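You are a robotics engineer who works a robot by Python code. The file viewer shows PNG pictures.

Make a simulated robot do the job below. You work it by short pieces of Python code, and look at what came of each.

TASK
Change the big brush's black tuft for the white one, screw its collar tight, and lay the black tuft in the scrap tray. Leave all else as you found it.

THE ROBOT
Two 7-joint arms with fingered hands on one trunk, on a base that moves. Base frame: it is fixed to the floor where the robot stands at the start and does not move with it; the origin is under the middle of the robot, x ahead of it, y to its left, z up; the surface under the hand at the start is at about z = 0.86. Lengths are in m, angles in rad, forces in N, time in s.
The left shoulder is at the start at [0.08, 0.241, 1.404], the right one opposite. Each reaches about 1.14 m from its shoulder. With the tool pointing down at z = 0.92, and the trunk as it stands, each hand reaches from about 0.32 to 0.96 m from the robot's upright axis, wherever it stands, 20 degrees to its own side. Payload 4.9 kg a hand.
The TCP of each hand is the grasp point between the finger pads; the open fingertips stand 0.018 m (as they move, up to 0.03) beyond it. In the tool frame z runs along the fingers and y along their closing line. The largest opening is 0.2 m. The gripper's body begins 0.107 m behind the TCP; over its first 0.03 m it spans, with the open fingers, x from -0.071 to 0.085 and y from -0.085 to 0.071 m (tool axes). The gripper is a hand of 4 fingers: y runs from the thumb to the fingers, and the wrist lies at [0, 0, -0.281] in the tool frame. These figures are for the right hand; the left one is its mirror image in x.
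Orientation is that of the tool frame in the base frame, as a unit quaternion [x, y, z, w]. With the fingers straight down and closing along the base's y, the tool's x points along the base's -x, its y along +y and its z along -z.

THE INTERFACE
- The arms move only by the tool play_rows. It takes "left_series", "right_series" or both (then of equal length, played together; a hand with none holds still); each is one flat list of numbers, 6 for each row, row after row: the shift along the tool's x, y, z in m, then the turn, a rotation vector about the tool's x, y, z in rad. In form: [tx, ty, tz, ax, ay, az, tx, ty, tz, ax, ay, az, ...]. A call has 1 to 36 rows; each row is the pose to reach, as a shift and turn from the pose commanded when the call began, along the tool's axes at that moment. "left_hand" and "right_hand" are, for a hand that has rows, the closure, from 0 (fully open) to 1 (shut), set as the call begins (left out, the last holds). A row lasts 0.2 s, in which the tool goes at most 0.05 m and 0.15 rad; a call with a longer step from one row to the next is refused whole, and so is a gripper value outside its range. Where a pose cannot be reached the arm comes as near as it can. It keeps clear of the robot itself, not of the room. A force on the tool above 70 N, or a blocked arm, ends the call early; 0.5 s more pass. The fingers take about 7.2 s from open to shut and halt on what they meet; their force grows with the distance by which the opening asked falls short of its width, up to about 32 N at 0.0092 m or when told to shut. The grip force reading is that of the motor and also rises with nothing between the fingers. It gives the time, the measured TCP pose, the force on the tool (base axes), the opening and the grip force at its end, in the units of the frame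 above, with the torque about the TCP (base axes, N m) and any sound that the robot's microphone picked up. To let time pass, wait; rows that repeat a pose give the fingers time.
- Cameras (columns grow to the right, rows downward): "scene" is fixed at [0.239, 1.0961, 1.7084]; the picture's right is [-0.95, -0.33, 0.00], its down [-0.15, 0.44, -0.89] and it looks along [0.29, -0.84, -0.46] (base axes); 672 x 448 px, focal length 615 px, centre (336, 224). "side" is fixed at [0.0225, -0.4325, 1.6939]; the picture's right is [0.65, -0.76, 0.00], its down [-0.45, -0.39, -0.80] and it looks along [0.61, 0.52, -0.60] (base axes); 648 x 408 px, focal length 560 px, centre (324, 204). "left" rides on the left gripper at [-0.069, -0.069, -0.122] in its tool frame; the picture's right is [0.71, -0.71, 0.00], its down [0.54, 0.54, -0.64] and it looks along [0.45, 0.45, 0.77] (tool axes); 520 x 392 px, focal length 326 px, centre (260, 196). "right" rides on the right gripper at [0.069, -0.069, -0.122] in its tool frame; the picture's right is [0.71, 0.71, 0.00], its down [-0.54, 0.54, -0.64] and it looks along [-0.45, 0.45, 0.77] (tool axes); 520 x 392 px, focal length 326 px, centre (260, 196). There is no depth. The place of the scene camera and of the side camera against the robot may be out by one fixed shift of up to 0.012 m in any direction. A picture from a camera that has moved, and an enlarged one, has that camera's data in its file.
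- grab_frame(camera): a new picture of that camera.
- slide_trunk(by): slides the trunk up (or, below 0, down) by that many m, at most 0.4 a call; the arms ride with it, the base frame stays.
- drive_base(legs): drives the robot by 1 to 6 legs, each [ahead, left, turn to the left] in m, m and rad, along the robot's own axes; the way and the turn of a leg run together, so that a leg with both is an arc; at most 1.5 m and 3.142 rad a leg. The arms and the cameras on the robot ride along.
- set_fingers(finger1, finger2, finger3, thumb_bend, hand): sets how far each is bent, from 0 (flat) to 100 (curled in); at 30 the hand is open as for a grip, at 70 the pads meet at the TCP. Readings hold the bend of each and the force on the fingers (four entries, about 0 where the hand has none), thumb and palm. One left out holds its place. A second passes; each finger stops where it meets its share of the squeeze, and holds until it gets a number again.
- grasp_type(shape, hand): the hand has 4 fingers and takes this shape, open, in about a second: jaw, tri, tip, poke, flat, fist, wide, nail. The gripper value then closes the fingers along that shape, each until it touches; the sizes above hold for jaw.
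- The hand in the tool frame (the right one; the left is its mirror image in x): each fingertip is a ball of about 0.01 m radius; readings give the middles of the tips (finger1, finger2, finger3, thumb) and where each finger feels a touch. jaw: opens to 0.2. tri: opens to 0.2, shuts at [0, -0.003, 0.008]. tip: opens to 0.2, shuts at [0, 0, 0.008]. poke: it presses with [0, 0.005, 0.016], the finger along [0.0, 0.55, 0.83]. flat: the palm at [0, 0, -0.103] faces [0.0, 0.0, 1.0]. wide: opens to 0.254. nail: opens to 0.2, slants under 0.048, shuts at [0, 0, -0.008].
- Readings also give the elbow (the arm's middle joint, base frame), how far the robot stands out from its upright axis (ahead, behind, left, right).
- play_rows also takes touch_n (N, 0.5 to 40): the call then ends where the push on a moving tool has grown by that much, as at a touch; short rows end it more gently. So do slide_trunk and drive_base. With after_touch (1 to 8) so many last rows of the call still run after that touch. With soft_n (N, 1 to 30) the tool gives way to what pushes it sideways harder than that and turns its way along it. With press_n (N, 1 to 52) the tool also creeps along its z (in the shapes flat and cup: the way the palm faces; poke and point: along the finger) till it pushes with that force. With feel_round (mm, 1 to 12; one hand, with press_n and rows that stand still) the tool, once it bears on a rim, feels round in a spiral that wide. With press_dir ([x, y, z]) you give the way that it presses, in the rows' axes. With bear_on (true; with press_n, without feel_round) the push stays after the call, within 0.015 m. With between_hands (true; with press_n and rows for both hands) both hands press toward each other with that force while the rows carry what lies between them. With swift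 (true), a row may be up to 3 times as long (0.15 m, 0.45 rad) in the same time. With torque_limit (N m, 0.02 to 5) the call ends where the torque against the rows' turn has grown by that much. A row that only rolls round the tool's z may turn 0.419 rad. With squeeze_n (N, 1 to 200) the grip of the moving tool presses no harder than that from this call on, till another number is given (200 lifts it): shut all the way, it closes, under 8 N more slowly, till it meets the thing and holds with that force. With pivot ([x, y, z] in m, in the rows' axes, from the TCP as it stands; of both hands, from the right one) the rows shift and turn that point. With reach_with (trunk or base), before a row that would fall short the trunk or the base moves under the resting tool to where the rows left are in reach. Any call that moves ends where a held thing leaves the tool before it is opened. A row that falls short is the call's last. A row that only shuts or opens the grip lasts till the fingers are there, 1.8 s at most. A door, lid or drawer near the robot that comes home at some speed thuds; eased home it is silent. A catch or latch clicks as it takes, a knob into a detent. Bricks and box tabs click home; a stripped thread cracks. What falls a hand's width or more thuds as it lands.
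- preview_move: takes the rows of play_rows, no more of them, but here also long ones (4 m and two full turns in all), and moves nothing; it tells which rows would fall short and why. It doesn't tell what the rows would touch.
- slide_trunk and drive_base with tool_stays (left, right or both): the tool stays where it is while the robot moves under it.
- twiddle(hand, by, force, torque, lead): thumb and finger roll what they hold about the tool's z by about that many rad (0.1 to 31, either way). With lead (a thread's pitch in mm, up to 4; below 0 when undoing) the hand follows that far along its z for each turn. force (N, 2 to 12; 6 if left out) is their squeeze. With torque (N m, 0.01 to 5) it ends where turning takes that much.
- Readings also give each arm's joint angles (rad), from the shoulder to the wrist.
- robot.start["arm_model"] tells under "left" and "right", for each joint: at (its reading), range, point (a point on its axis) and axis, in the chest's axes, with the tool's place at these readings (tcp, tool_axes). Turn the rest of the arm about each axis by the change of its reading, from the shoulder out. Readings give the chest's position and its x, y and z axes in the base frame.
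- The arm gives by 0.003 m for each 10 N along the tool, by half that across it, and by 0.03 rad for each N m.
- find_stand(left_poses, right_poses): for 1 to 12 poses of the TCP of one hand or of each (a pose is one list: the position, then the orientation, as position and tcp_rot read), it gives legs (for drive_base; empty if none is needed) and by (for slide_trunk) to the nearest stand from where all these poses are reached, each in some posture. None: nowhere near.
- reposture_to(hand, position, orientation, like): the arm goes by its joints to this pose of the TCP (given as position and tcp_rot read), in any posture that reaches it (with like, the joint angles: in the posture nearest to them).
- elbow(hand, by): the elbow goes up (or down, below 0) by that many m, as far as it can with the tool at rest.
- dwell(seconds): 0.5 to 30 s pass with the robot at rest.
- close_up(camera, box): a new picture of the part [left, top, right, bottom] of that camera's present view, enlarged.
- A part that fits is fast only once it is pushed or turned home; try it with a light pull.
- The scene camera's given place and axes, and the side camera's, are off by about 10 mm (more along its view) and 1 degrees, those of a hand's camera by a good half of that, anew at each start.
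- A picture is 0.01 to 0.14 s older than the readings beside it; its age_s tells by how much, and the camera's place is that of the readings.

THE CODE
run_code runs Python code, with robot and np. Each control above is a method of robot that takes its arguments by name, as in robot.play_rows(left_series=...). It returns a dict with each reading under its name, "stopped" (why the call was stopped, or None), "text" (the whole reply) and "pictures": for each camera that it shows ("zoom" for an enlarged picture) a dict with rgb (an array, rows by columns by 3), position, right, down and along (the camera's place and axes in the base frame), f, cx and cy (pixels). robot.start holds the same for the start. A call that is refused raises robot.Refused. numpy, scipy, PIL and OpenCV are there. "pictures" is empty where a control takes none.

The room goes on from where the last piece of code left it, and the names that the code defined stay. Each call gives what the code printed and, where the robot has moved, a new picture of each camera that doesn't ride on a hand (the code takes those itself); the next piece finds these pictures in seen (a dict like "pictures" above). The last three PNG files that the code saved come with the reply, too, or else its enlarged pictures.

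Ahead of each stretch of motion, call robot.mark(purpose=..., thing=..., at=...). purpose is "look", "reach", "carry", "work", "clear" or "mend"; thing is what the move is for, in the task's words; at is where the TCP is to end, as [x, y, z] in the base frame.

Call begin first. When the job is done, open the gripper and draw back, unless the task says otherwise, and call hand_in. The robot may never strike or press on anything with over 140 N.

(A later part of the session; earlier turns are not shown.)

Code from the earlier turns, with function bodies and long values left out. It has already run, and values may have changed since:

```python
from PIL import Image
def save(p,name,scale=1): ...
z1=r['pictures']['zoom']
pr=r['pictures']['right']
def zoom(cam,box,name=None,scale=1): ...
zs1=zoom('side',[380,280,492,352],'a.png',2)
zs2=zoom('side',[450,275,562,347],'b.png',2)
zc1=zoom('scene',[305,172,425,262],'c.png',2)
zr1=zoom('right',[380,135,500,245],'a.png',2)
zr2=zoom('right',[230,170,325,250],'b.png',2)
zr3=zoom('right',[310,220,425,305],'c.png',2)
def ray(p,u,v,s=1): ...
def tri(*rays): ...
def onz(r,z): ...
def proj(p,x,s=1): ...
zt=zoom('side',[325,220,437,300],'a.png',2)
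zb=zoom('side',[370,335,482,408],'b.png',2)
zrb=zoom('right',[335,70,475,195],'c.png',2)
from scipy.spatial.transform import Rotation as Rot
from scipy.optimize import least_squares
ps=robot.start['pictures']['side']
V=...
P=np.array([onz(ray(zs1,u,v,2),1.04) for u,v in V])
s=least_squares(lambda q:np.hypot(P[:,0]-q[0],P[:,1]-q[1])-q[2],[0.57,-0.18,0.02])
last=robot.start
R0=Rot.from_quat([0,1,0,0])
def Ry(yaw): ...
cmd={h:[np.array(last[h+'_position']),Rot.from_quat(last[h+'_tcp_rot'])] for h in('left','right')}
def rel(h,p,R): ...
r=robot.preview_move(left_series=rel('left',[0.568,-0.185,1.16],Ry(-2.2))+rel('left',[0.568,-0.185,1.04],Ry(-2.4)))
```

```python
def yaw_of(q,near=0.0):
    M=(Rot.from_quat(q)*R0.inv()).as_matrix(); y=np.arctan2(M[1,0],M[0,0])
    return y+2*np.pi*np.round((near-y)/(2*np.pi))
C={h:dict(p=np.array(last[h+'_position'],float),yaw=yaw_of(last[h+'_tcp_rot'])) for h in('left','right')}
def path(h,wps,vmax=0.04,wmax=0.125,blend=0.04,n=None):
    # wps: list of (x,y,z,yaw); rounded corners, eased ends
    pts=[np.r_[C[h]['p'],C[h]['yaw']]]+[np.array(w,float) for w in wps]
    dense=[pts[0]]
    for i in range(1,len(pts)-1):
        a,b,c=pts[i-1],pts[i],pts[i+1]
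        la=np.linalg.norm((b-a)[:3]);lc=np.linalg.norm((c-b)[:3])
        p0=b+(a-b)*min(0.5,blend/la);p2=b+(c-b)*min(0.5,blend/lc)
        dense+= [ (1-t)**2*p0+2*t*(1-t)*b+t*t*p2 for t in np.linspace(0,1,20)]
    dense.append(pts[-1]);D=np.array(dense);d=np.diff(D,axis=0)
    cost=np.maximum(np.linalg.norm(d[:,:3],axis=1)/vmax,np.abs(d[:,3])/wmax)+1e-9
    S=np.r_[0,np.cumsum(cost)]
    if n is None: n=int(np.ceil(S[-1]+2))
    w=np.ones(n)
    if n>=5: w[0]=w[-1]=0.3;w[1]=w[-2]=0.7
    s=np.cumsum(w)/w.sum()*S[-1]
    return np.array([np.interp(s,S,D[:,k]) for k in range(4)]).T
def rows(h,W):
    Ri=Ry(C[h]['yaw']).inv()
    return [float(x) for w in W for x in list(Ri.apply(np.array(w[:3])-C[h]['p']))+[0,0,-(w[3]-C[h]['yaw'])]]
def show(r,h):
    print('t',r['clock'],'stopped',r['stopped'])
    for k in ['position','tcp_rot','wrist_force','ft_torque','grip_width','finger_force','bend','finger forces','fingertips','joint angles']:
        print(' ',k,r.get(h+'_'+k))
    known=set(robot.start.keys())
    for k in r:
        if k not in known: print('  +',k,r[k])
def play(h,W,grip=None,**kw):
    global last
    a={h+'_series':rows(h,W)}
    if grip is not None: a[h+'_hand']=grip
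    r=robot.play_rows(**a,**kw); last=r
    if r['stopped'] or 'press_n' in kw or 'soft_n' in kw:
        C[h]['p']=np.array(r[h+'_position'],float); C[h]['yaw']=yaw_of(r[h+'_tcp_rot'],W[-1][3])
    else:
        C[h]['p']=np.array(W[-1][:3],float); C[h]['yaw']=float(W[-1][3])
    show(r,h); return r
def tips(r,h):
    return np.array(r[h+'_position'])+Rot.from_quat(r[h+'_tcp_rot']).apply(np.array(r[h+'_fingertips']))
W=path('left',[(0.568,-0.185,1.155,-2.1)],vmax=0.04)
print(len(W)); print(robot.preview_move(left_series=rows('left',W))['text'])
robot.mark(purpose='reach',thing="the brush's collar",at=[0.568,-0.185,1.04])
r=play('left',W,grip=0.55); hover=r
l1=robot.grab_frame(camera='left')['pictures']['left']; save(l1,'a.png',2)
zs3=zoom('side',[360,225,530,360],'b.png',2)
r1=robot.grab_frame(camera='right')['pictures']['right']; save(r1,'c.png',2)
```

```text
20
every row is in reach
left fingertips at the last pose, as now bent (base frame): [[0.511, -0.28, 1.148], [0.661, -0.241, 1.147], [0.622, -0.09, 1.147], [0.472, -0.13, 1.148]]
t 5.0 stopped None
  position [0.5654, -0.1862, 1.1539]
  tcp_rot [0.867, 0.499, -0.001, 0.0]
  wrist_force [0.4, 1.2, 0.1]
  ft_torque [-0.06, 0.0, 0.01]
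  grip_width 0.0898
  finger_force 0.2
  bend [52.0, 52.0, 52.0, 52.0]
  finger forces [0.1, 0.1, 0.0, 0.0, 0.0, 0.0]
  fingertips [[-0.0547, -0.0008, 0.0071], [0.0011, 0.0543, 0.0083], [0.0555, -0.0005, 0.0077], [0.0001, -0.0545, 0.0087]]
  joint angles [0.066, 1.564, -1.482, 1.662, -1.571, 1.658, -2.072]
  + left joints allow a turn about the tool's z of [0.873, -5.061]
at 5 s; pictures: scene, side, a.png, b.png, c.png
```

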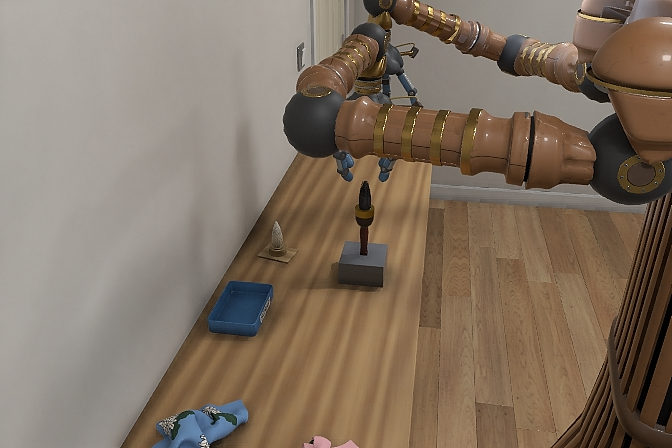

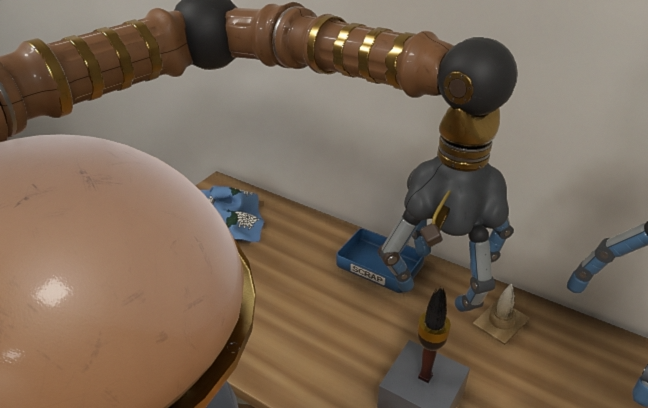

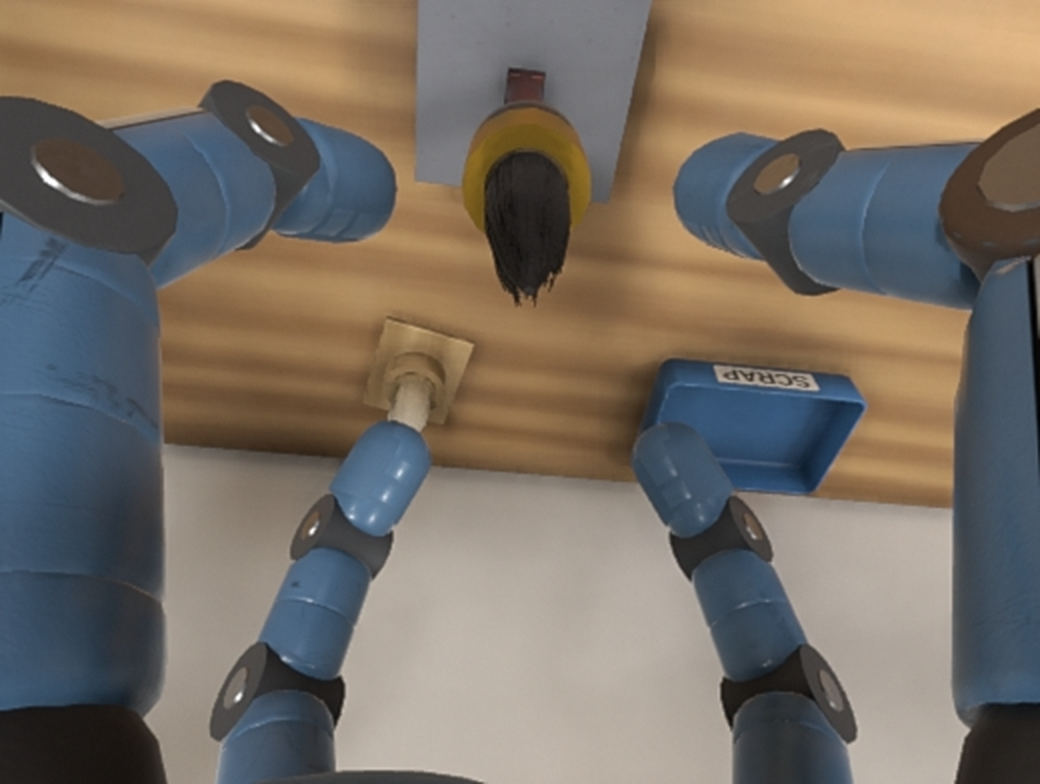

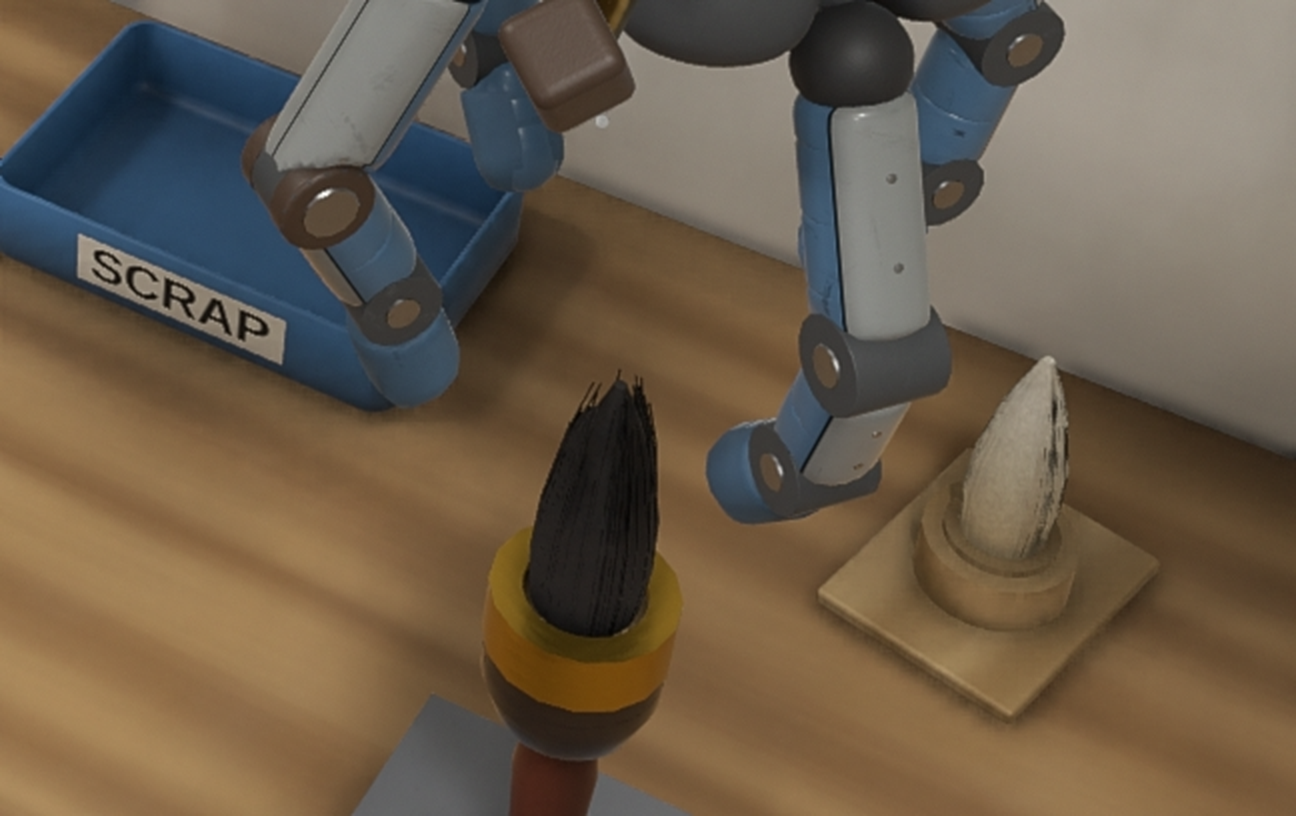

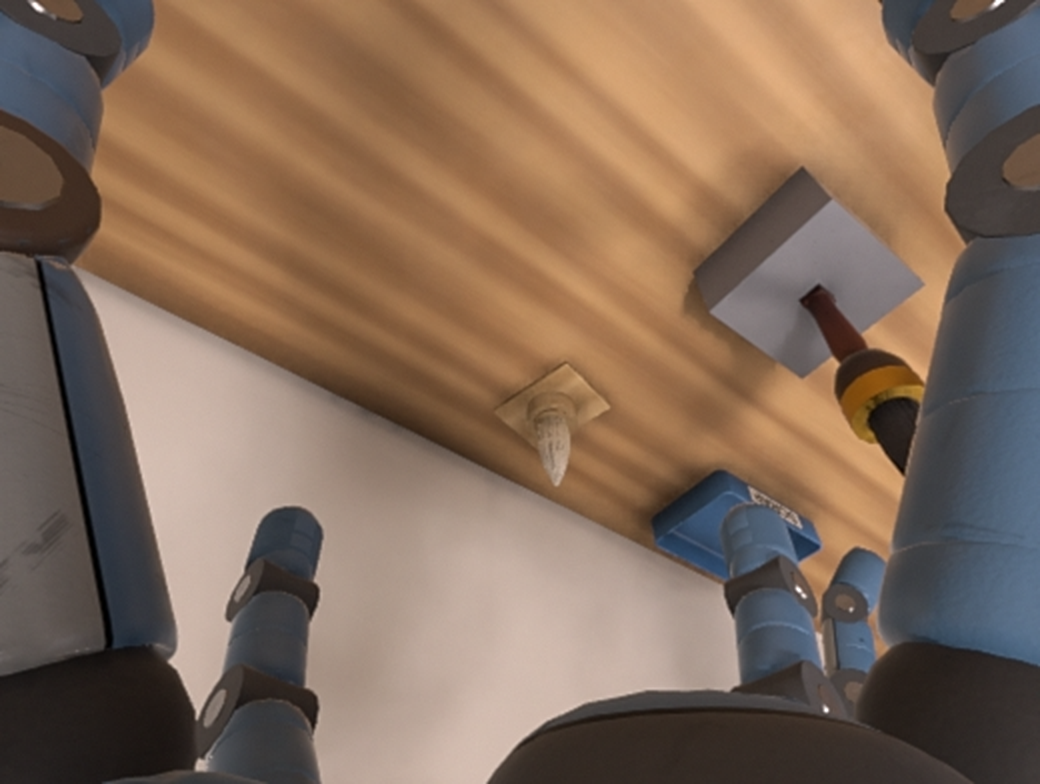

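```python
from PIL import ImageDraw
def overlay(p,pts,name,s=2,rad=0.01):
    im=Image.fromarray(np.asarray(p['rgb']).astype(np.uint8)); im=im.resize((im.width*s,im.height*s),Image.LANCZOS); d=ImageDraw.Draw(im)
    for x in pts:
        v=np.array(x)-p['position']; v/=np.linalg.norm(v); a=np.cross(v,[0.3,0.5,1]);a/=np.linalg.norm(a);b=np.cross(v,a)
        pl_=[tuple(proj(p,x+rad*(np.cos(t)*a+np.sin(t)*b),s)) for t in np.linspace(0,2*np.pi,40)]
        d.line(pl_,fill=(255,0,0)); u=proj(p,x,s); d.ellipse([u[0]-2,u[1]-2,u[0]+2,u[1]+2],fill=(255,0,0))
        print(name,np.round(x,4),u.round(1))
    im.save(name)
nom=np.array([[-0.055,0,0.008],[0,0.055,0.008],[0.055,0,0.008],[0,-0.055,0.008]])
T=np.array(hover['left_position'])+Rot.from_quat(hover['left_tcp_rot']).apply(nom)
zc2=zoom('scene',[300,145,430,232])
overlay(l1,T,'a.png');overlay(zs3,T,'b.png');overlay(zc2,T,'c.png')
print(hover['text'])
```

```text
a.png [ 0.5378 -0.2338  1.146 ] [329.4 196.8]
a.png [ 0.6129 -0.2138  1.1458] [380.6 458.2]
a.png [ 0.593  -0.1387  1.1458] [653.2 458. ]
a.png [ 0.5178 -0.1586  1.146 ] [702.4 196.7]
b.png [ 0.5378 -0.2338  1.146 ] [761.7 462.1]
b.png [ 0.6129 -0.2138  1.1458] [846.1 244.6]
b.png [ 0.593  -0.1387  1.1458] [529.1 149.6]
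b.png [ 0.5178 -0.1586  1.146 ] [424.6 352.5]
c.png [ 0.5378 -0.2338  1.146 ] [1023.8  269.2]
c.png [ 0.6129 -0.2138  1.1458] [686.3 260.5]
c.png [ 0.593  -0.1387  1.1458] [676.3 395.6]
c.png [ 0.5178 -0.1586  1.146 ] [1030.4  405.2]
clock: 5.0
left_position: [0.5654, -0.1862, 1.1539]
left_tcp_rot: [0.867, 0.499, -0.001, 0.0]
left_wrist_force: [0.4, 1.2, 0.1]
left_ft_torque: [-0.06, 0.0, 0.01]
left_grip_width: 0.0898
left_finger_force: 0.2
left_shape: jaw
left_bend: [52.0, 52.0, 52.0, 52.0]
left_finger forces: [0.1, 0.1, 0.0, 0.0, 0.0, 0.0]
left_fingertips: [[-0.0547, -0.0008, 0.0071], [0.0011, 0.0543, 0.0083], [0.0555, -0.0005, 0.0077], [0.0001, -0.0545, 0.0087]]
left_joint angles: [0.066, 1.564, -1.482, 1.662, -1.571, 1.658, -2.072]
left_elbow: [0.5268, 0.2265, 1.4003]
right_position: [0.6114, -0.4534, 1.2018]
right_tcp_rot: [0.0, 1.0, 0.0, -0.002]
right_wrist_force: [0.6, -0.2, -0.4]
right_ft_torque: [0.02, 0.03, -0.04]
right_grip_width: 0.1997
right_finger_force: 0.0
right_shape: jaw
right_bend: [30.0, 30.0, 30.0, 30.0]
right_finger forces: [0.0, 0.1, 0.1, 0.1, 0.0, 0.0]
right_fingertips: [[0.1094, -0.0006, 0.0085], [-0.0007, 0.1089, 0.0079], [-0.1092, 0.0004, 0.0081], [-0.0004, -0.11, 0.0088]]
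right_joint angles: [1.211, 1.382, -1.215, 1.892, 1.492, -1.963, -0.941]
right_elbow: [0.2714, -0.6418, 1.3307]
left joints allow a turn about the tool's z of: [0.873, -5.061]
trunk travel left (down, up): [-0.422, 0.418]
robot x, y, heading: [0.0006, 0.0023, 0.005]
stands out: [0.731, 0.3, 0.32, 0.733]
chest position: [0.0061, -0.0043, 1.4004]
chest axes: [[1.0, -0.0001, -0.0046], [0.0001, 1.0, 0.0027], [0.0046, -0.0027, 1.0]]
at 5 s; pictures: a.png, b.png, c.png
```

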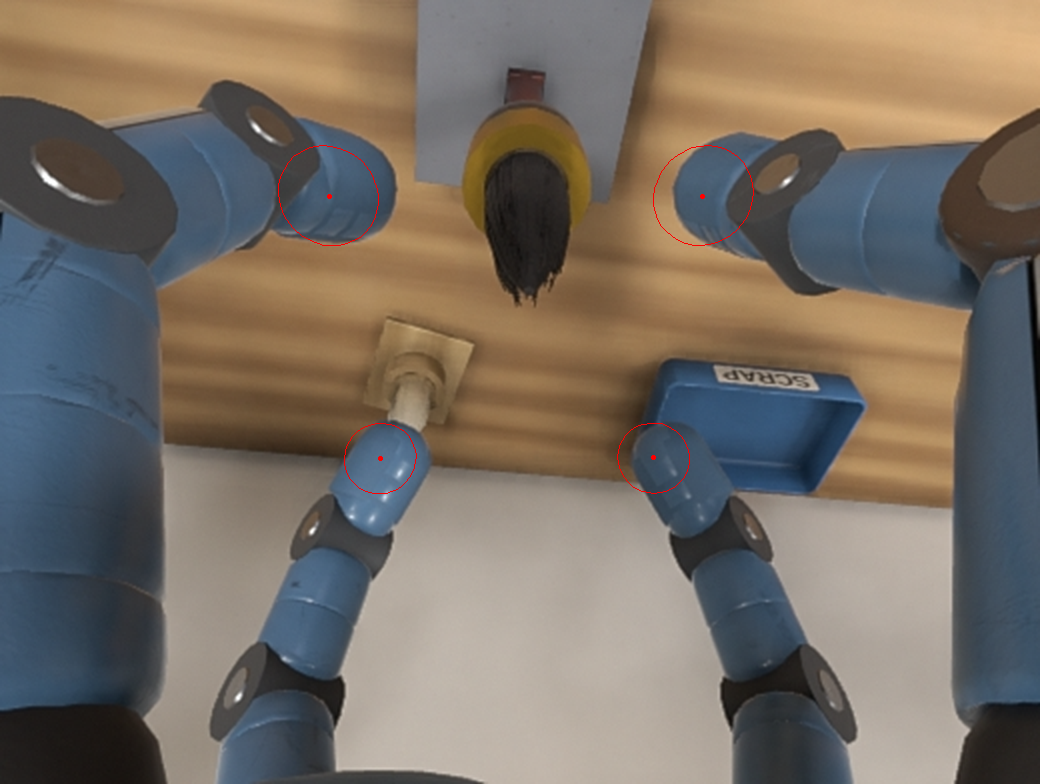

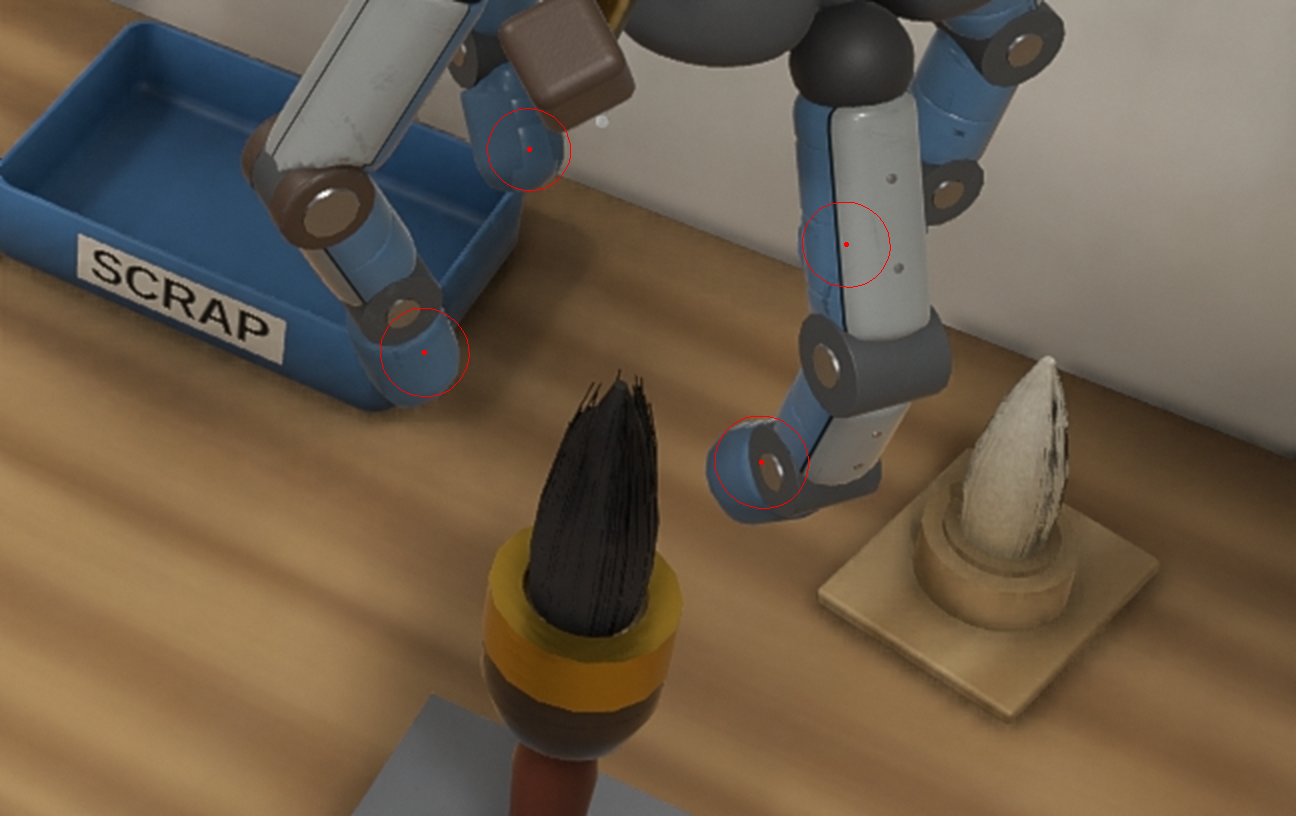

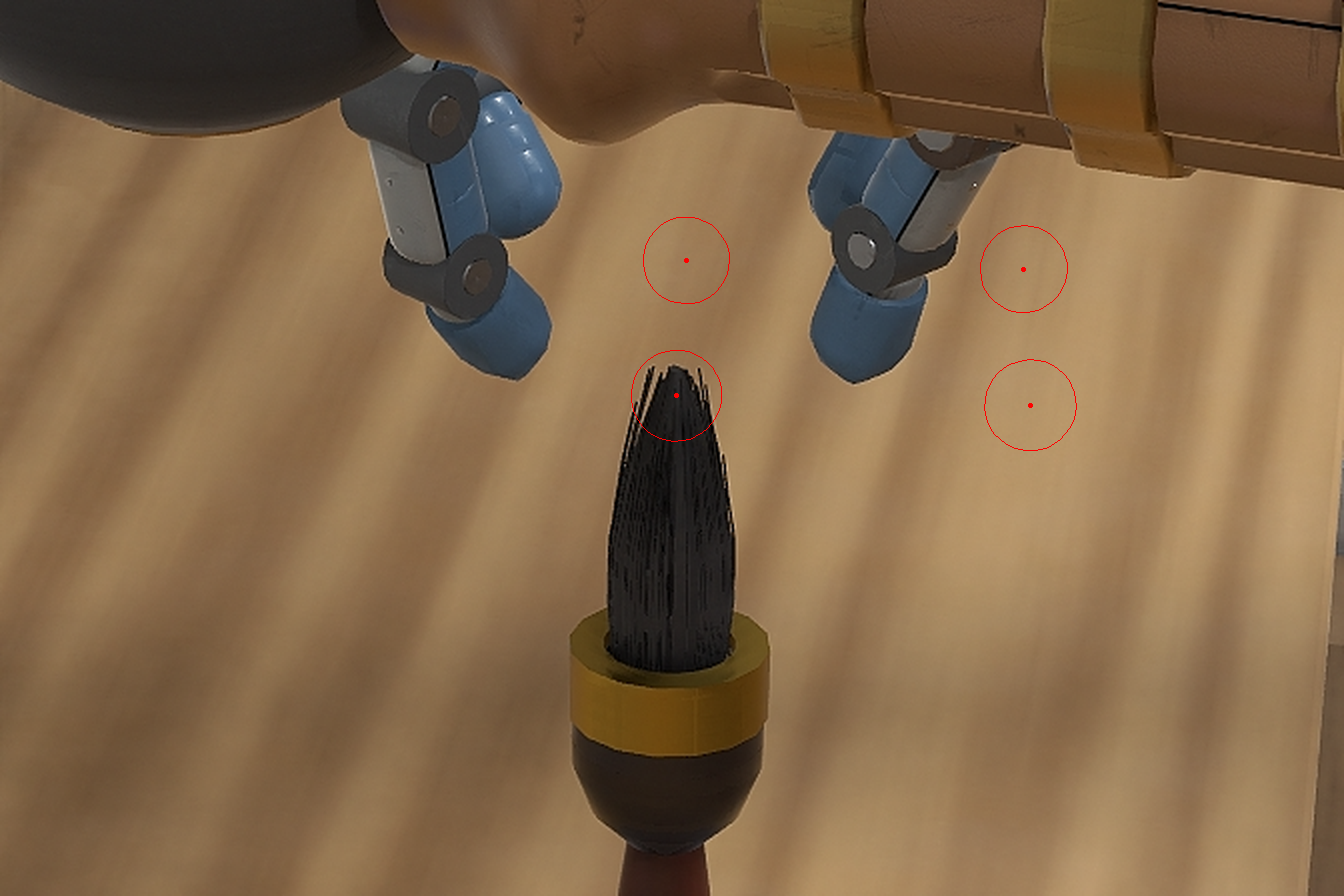

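```python
zl1=zoom('left',[170,0,370,160],'a.png',2)
zl2=zoom('left',[170,130,440,260],'b.png',2)
zc3=zoom('scene',[200,205,400,338],'c.png',2)
```

```text
at 5 s; pictures: a.png, b.png, c.png
```

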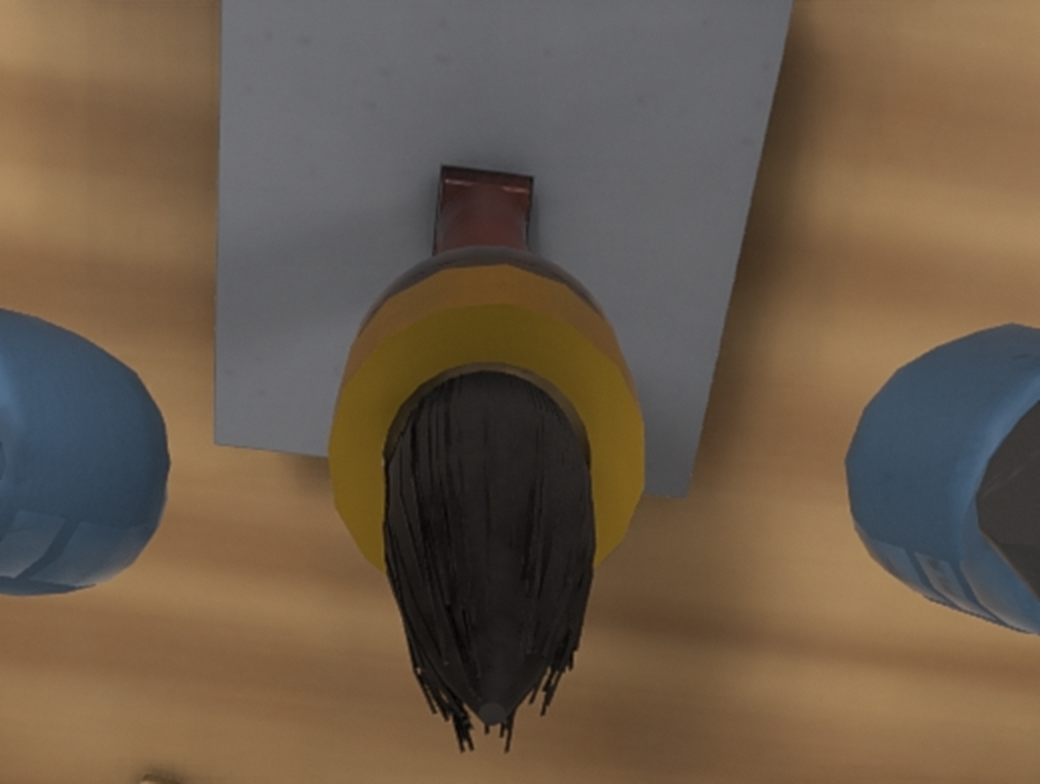

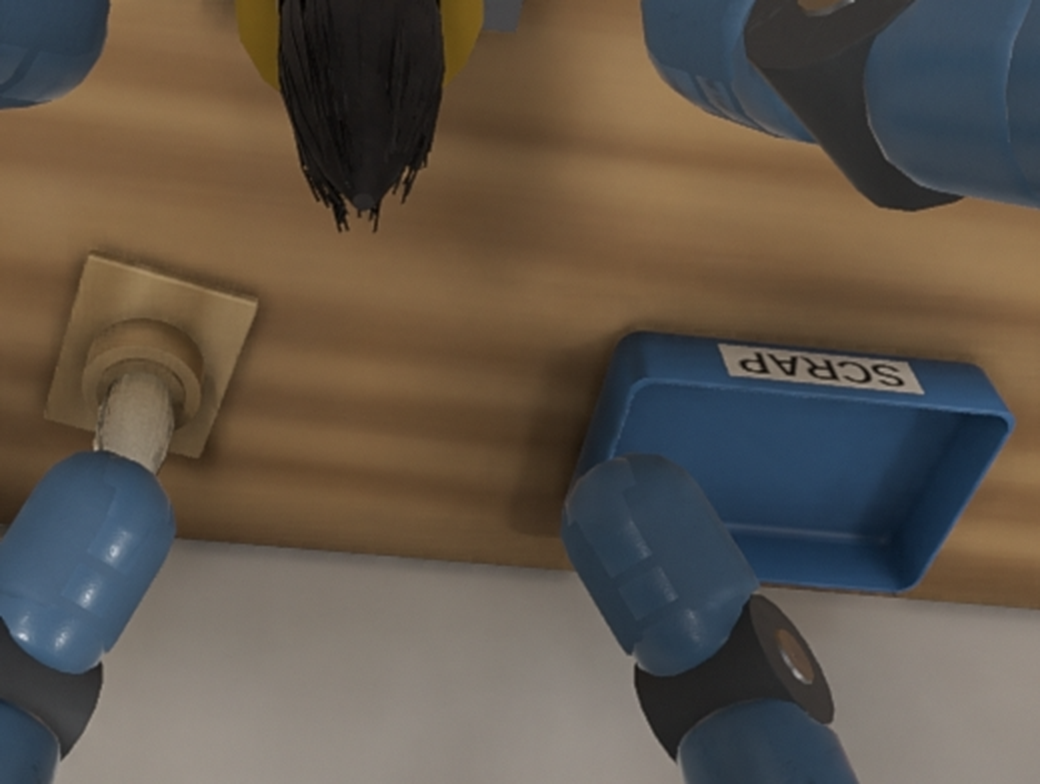

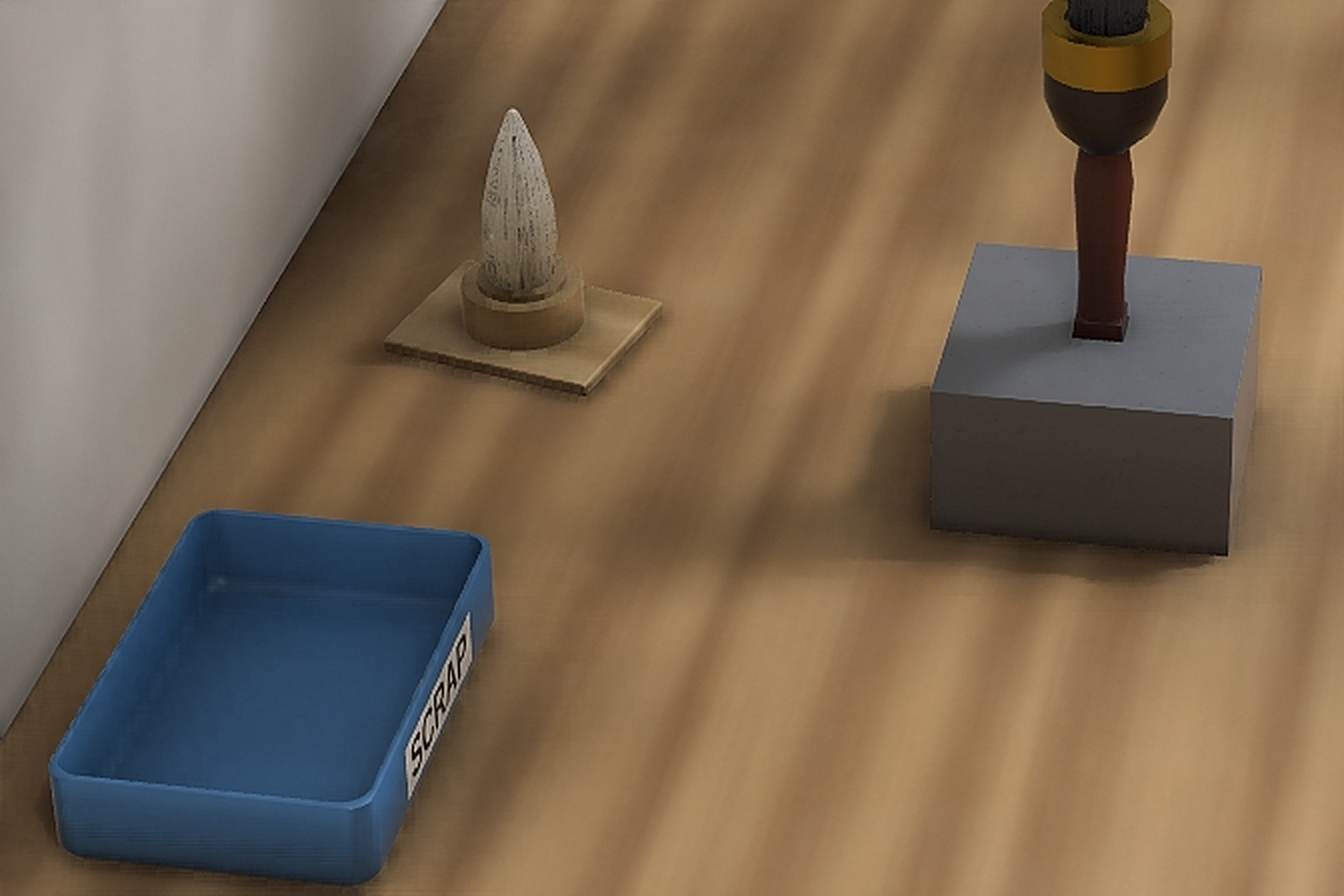

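```python
CAMS=['scene','side','left','right']
def corr(p,x):
    M=np.array([p['right'],p['down'],p['along']],float).T
    U,_,Vt=np.linalg.svd(M);M=U@Vt
    M2=M@Rot.from_rotvec(x[3:]).as_matrix()
    q=dict(p);q['position']=np.array(p['position'])+M@x[:3];q['right'],q['down'],q['along']=M2.T
    return q
OBS=[] # cam,pic,name or xyz,u,v (2x px),sigma
def ob(cam,p,d,sig=2.0):
    for k,(u,v) in d.items(): OBS.append((cam,p,k,u,v,sig))
KN={'Lf1':T[0],'Lf2':T[1],'Lf3':T[2],'Lth':T[3]}
Tr=np.array(robot.start['right_position'])+Rot.from_quat(robot.start['right_tcp_rot']).apply([[0,0.11,0.008],[-0.11,0,0.008]])
KN['Rf2']=Tr[0];KN['Rf3']=Tr[1]
ob('left',l1,dict(Lf1=(347,191),Lf2=(395,457),Lf3=(668,458),Lth=(723,197)),3)
ob('side',zs3,dict(Lf1=(753,471),Lf3=(521,151),Lth=(414,361)),3)
ob('scene',zc2,dict(Lf1=(852,192),Lf2=(518,191),Lf3=(506,330),Lth=(857,333)),3)
ob('right',pr,dict(Rf2=(754,539),Rf3=(289,540)),3)
ob('right',r1,dict(Lf2=(861,571)),3)
ob('side',zs1,dict(btip=(698,98),ctop=(634,487)))
ob('scene',zc2,dict(btip=(677,371),ctop=(670,645)))
ob('left',zl1,dict(btip=(492,713),ctop=(487,460),bFR=(215,443),bFL=(688,497),fNR=(441,165),fNL=(535,176)))
ob('side',zb,dict(bFL=(462,55),bFR=(1140,373),bNL=(127,565),fNR=(676,542),fNL=(553,482),bNLb=(103,811)))
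ob('right',zrb,dict(bFL=(494,746),bFR=(202,535),bNL=(880,449),bNR=(588,181),fNR=(546,444),fNL=(596,485),bNRb=(494,76)))
ob('scene',zc3,dict(bFL=(931,392),bFR=(977,243),bNL=(1232,417),bNR=(1262,266),bNLb=(1228,555),wtip=(513,111),p1=(662,301),p2=(585,387),p4=(385,343),lab1=(405,751),lab2=(470,613),lab3=(409,799)),1.5)
ob('side',zs2,dict(wtip=(708,107),p1=(634,772),p2=(275,542),p3=(918,485),p4=(558,274)))
ob('right',zr2,dict(wtip=(523,702),p1=(570,108),p2=(789,322),p3=(214,346)))
ob('left',zl2,dict(p1=(90,256),p2=(258,301),p3=(44,417),p4=(200,458),lab1=(924,394),lab2=(730,376),lab3=(907,363),lab4=(718,344)),1.5)
ob('side',zt,dict(lab1=(340,445),lab2=(689,593),lab3=(338,517),lab4=(685,666)))
ob('right',zr3,dict(lab1=(822,406),lab2=(600,276),lab3=(796,340),lab4=(576,209)))
def bundle():
    global CX,PT
    names=sorted({o[2] for o in OBS if o[2] not in KN and sum(q[2]==o[2] for q in OBS)>1})
    x0=np.r_[np.zeros(24),np.concatenate([tri(*[ray(o[1],o[3],o[4],2) for o in OBS if o[2]==n])[0] for n in names])]
    use=[o for o in OBS if o[2] in KN or o[2] in names]
    def f(x):
        cx={c:x[6*i:6*i+6] for i,c in enumerate(CAMS)};pt={n:x[24+3*i:27+3*i] for i,n in enumerate(names)};pt.update(KN)
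        res=[];cache={}
        for c,p,k,u,v,s in use:
            if id(p) not in cache: cache[id(p)]=corr(p,cx[c])
            res+=list((proj(cache[id(p)],pt[k],2)-[u,v])/s)
        for c in CAMS:
            k=1 if c in('scene','side') else 0.5
            res+=list(cx[c][:3]/(0.013*k))+list(cx[c][3:]/(0.017*k))
        return np.array(res)
    s=least_squares(f,x0,x_scale=0.01)
    cov=np.linalg.inv(s.jac.T@s.jac);sd=np.sqrt(np.diag(cov))
    CX={c:s.x[6*i:6*i+6] for i,c in enumerate(CAMS)};PT={n:s.x[24+3*i:27+3*i] for i,n in enumerate(names)}
    for c in CAMS: print(c,CX[c].round(4))
    for i,n in enumerate(names): print(n,PT[n].round(4),sd[24+3*i:27+3*i].round(4))
    print('rms',np.sqrt(np.mean(s.fun**2)))
    for i,o in enumerate(use):
        if np.abs(s.fun[2*i:2*i+2]).max()>1.5: print('res',o[0],o[2],(s.fun[2*i:2*i+2]*o[5]).round(1))
bundle()
```

```text
scene [ 0.0124 -0.0096 -0.006  -0.0175  0.0172  0.0115]
side [ 0.0069  0.0044  0.0119  0.0049 -0.003   0.0007]
left [-0.0043  0.0011  0.0011  0.0036  0.0028 -0.0027]
right [ 0.0006  0.0011 -0.0059 -0.0058  0.0016  0.0075]
bFL [ 0.6129 -0.1238  0.9189] [0.001 0.001 0.001]
bFR [ 0.6286 -0.2326  0.9188] [0.001  0.0009 0.001 ]
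bNL [ 0.5044 -0.1397  0.9191] [0.001  0.0009 0.0009]
bNLb [ 0.5039 -0.1396  0.8599] [0.0013 0.001  0.0011]
bNR [ 0.5199 -0.2482  0.9191] [0.0011 0.001  0.001 ]
btip [ 0.5665 -0.1864  1.1185] [0.0004 0.0003 0.0005]
ctop [ 0.5661 -0.1867  1.0478] [0.0006 0.0005 0.0006]
fNL [ 0.5556 -0.178   0.9194] [0.001  0.0009 0.001 ]
fNR [ 0.5582 -0.1972  0.9199] [0.001  0.0008 0.001 ]
lab1 [0.7258 0.0947 0.8884] [0.0015 0.0016 0.0016]
lab2 [0.737  0.0151 0.8884] [0.0014 0.0015 0.0015]
lab3 [0.7256 0.0946 0.8686] [0.0016 0.0017 0.0017]
lab4 [0.7366 0.0143 0.869 ] [0.0016 0.0016 0.0018]
p1 [ 0.7632 -0.2393  0.864 ] [0.0014 0.0013 0.0014]
p2 [ 0.769  -0.1707  0.8637] [0.0014 0.0013 0.0014]
p3 [ 0.8506 -0.2475  0.8653] [0.0016 0.0016 0.0019]
p4 [ 0.8577 -0.1778  0.8634] [0.0016 0.0016 0.0018]
wtip [ 0.8104 -0.2089  0.9595] [0.0011 0.0012 0.0013]
rms 0.48177636766681897
at 5 s; pictures: none, as the robot has not moved
```

```python
def sync(h,r=None):
    r=r or last
    C[h]['p']=np.array(r[h+'_position'],float); C[h]['yaw']=yaw_of(r[h+'_tcp_rot'],C[h]['yaw'])
sync('left')
B=np.array([0.5663,-0.1865])
robot.mark(purpose='reach',thing="the brush's collar",at=[B[0],B[1],1.047])
W=path('left',[(B[0],B[1],1.047,C['left']['yaw']-0.6)],vmax=0.02)
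r=play('left',W,grip=0.69)
W=np.array([np.r_[C['left']['p'],C['left']['yaw']]])
r=play('left',W,grip=1.0,squeeze_n=24); grip0=r
lg=robot.grab_frame(camera='left')['pictures']['left']; save(lg,'a.png',2)
z=zoom('side',[360,275,530,408],'b.png',2)
z=zoom('right',[335,70,500,245],'c.png',2)
```

```text
t 7.0 stopped None
  position [0.5663, -0.186, 1.0489]
  tcp_rot [0.976, 0.217, -0.002, -0.002]
  wrist_force [-0.6, -0.3, 0.3]
  ft_torque [0.0, 0.02, -0.02]
  grip_width 0.0627
  finger_force 0.1
  bend [58.0, 58.0, 58.0, 57.0]
  finger forces [0.0, 0.0, 0.0, 0.0, 0.0, 0.0]
  fingertips [[-0.0394, 0.0001, 0.0077], [0.0002, 0.0414, 0.008], [0.0399, 0.0009, 0.0082], [-0.0002, -0.0407, 0.0086]]
  joint angles [0.068, 1.468, -1.614, 1.648, -1.677, 1.538, -2.686]
  + left joints allow a turn about the tool's z of [0.175, -5.76]
t 8.8 stopped None
  position [0.5663, -0.1858, 1.0487]
  tcp_rot [0.976, 0.218, -0.002, -0.002]
  wrist_force [0.3, 0.2, 0.1]
  ft_torque [0.0, -0.02, -0.01]
  grip_width 0.0438
  finger_force 23.2
  bend [63.0, 62.0, 63.0, 61.0]
  finger forces [19.9, 20.8, 20.0, 0.1, 21.0, 0.0]
  fingertips [[-0.0285, 0.0003, 0.0073], [0.0002, 0.0302, 0.008], [0.0287, 0.0004, 0.0068], [0.0007, -0.0278, 0.0069]]
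  joint angles [0.068, 1.466, -1.614, 1.648, -1.679, 1.538, -2.684]
  + left_mean force [0.2, 0.08, -0.03]
  + left_touch [[-0.0234, 0.0, 0.0074], [-0.0001, 0.023, 0.0077], [0.0226, 0.0007, 0.007], [0.0006, -0.0224, 0.0074]]
  + right_mean force [0.07, 0.03, 0.19]
  + left joints allow a turn about the tool's z of [0.175, -5.76]
at 9 s; pictures: scene, side, a.png, b.png, c.png
```

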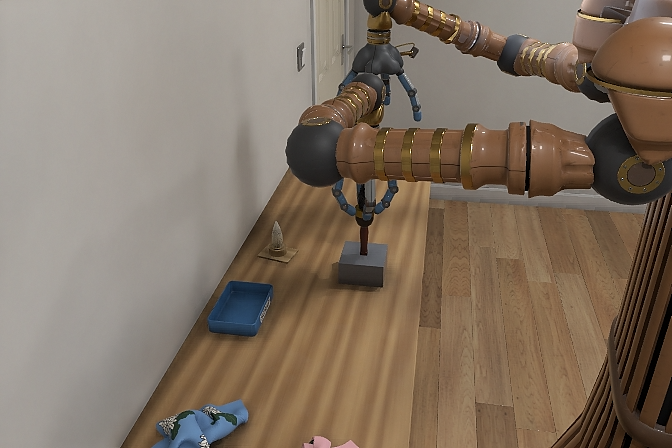

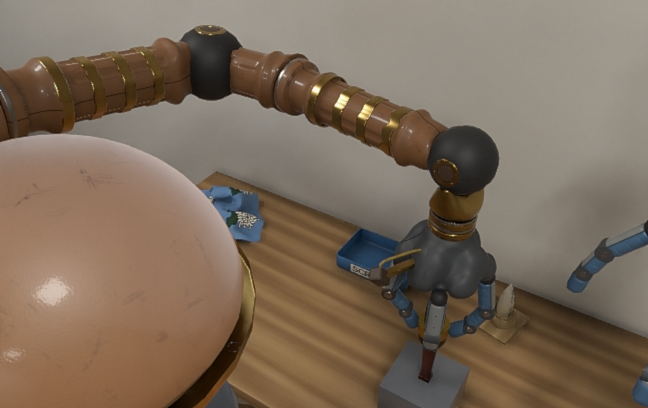

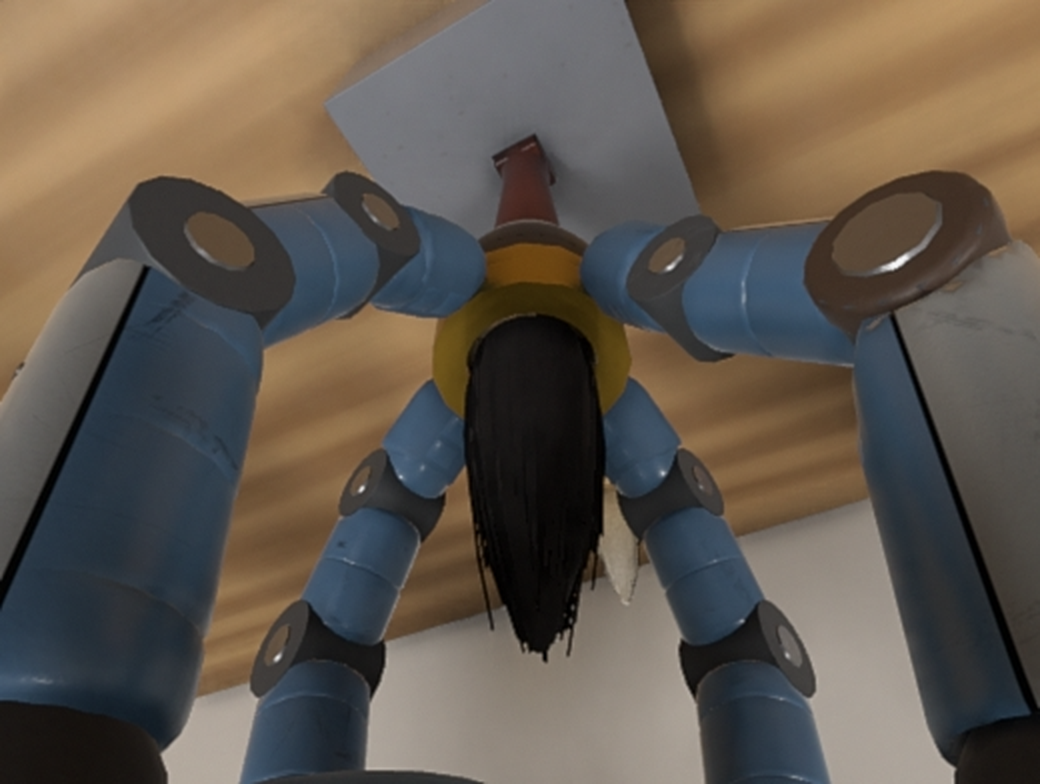

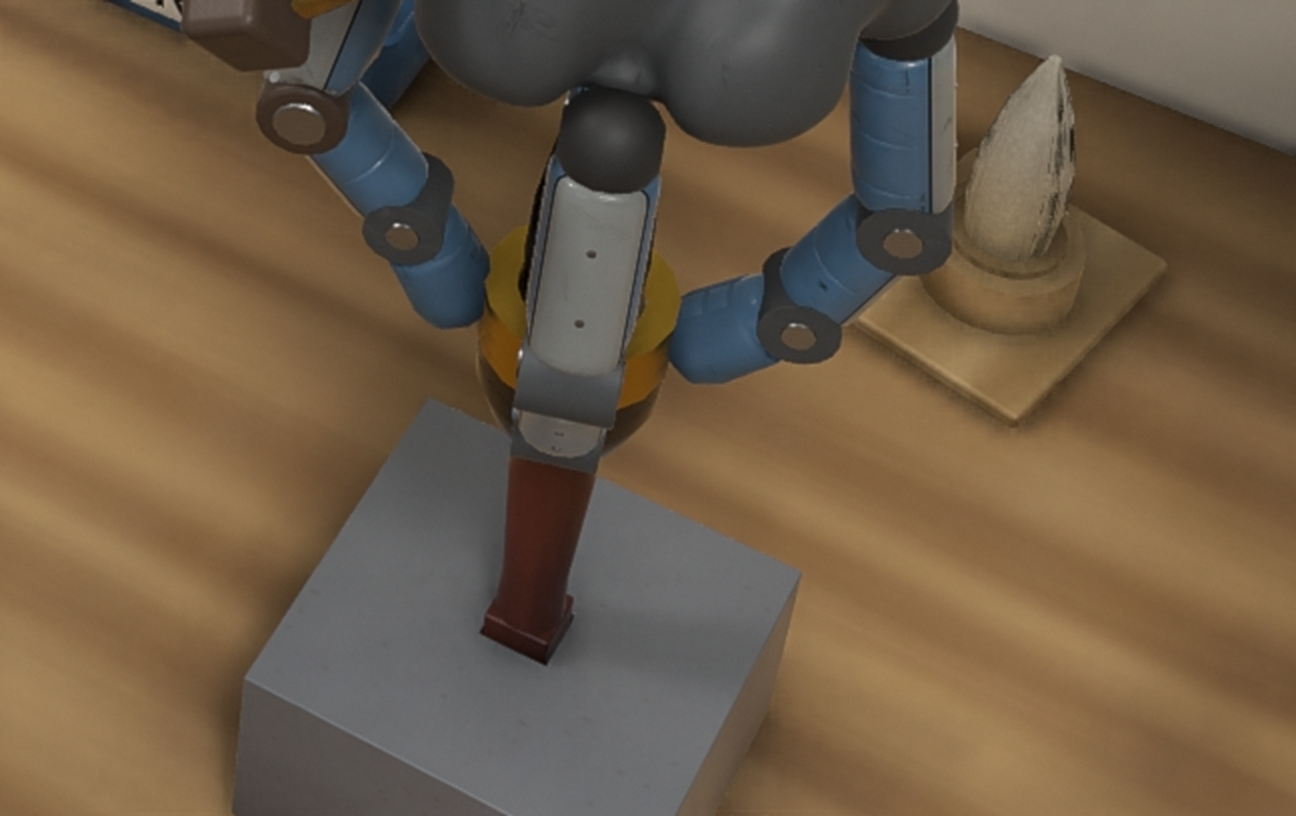

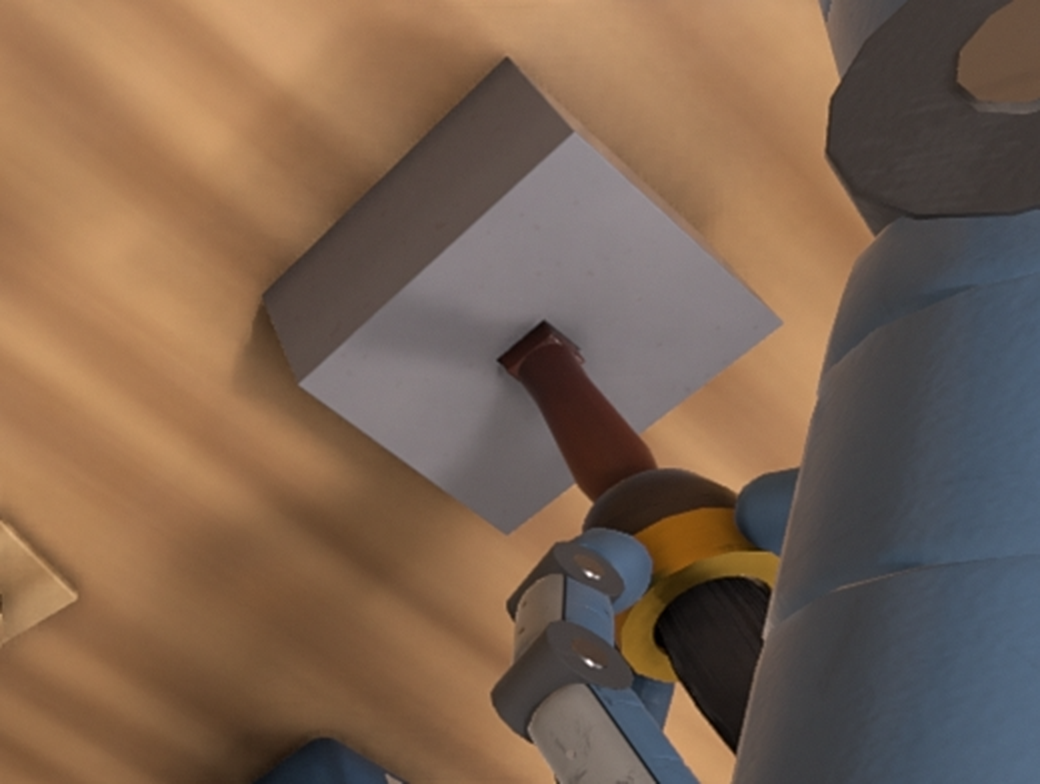

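```python
def screw(h,ang,pitch,step=0.3,first=()):
    a=list(np.cumsum(first)) if len(first) else []
    a0=a[-1] if a else 0
    n=int(np.ceil((abs(ang)-a0)/step-1e-9))
    a=np.sign(ang)*np.array(a+list(np.linspace(a0,abs(ang),n+1)[1:]))
    p=C[h]['p']
    return np.array([[p[0],p[1],p[2]+pitch*t/(2*np.pi),C[h]['yaw']+t] for t in a])
yaw_tight=C['left']['yaw']; print(yaw_tight)
robot.mark(purpose='work',thing="the brush's collar",at=[B[0],B[1],1.05])
r=play('left',screw('left',0.7,0.003,0.14,(0.05,0.1)),torque_limit=1.2)
lg1=robot.grab_frame(camera='left')['pictures']['left']; save(lg1,'a.png',2)
z=zoom('side',[360,275,530,408],'b.png',2)
z=zoom('right',[335,70,500,245],'c.png',2)
```

```text
-2.6970999528578052
t 10.7 stopped None
  position [0.5666, -0.1862, 1.0487]
  tcp_rot [0.843, 0.538, -0.001, -0.002]
  wrist_force [-0.1, 0.1, 0.9]
  ft_torque [0.01, 0.05, 0.01]
  grip_width 0.0437
  finger_force 23.8
  bend [63.0, 62.0, 63.0, 61.0]
  finger forces [19.8, 21.2, 22.8, 0.0, 21.6, 0.1]
  fingertips [[-0.0291, 0.0011, 0.0069], [0.0014, 0.0302, 0.0069], [0.0287, 0.0004, 0.0068], [0.0007, -0.0278, 0.0069]]
  joint angles [0.07, 1.442, -1.588, 1.648, -1.702, 1.562, -1.997]
  + left_touch [[-0.0233, 0.0011, 0.0065], [0.001, 0.0235, 0.007], [0.0227, -0.001, 0.0067], [-0.0008, -0.0226, 0.0067]]
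  + left joints allow a turn about the tool's z of [0.873, -5.061]
at 11 s; pictures: scene, side, a.png, b.png, c.png
```

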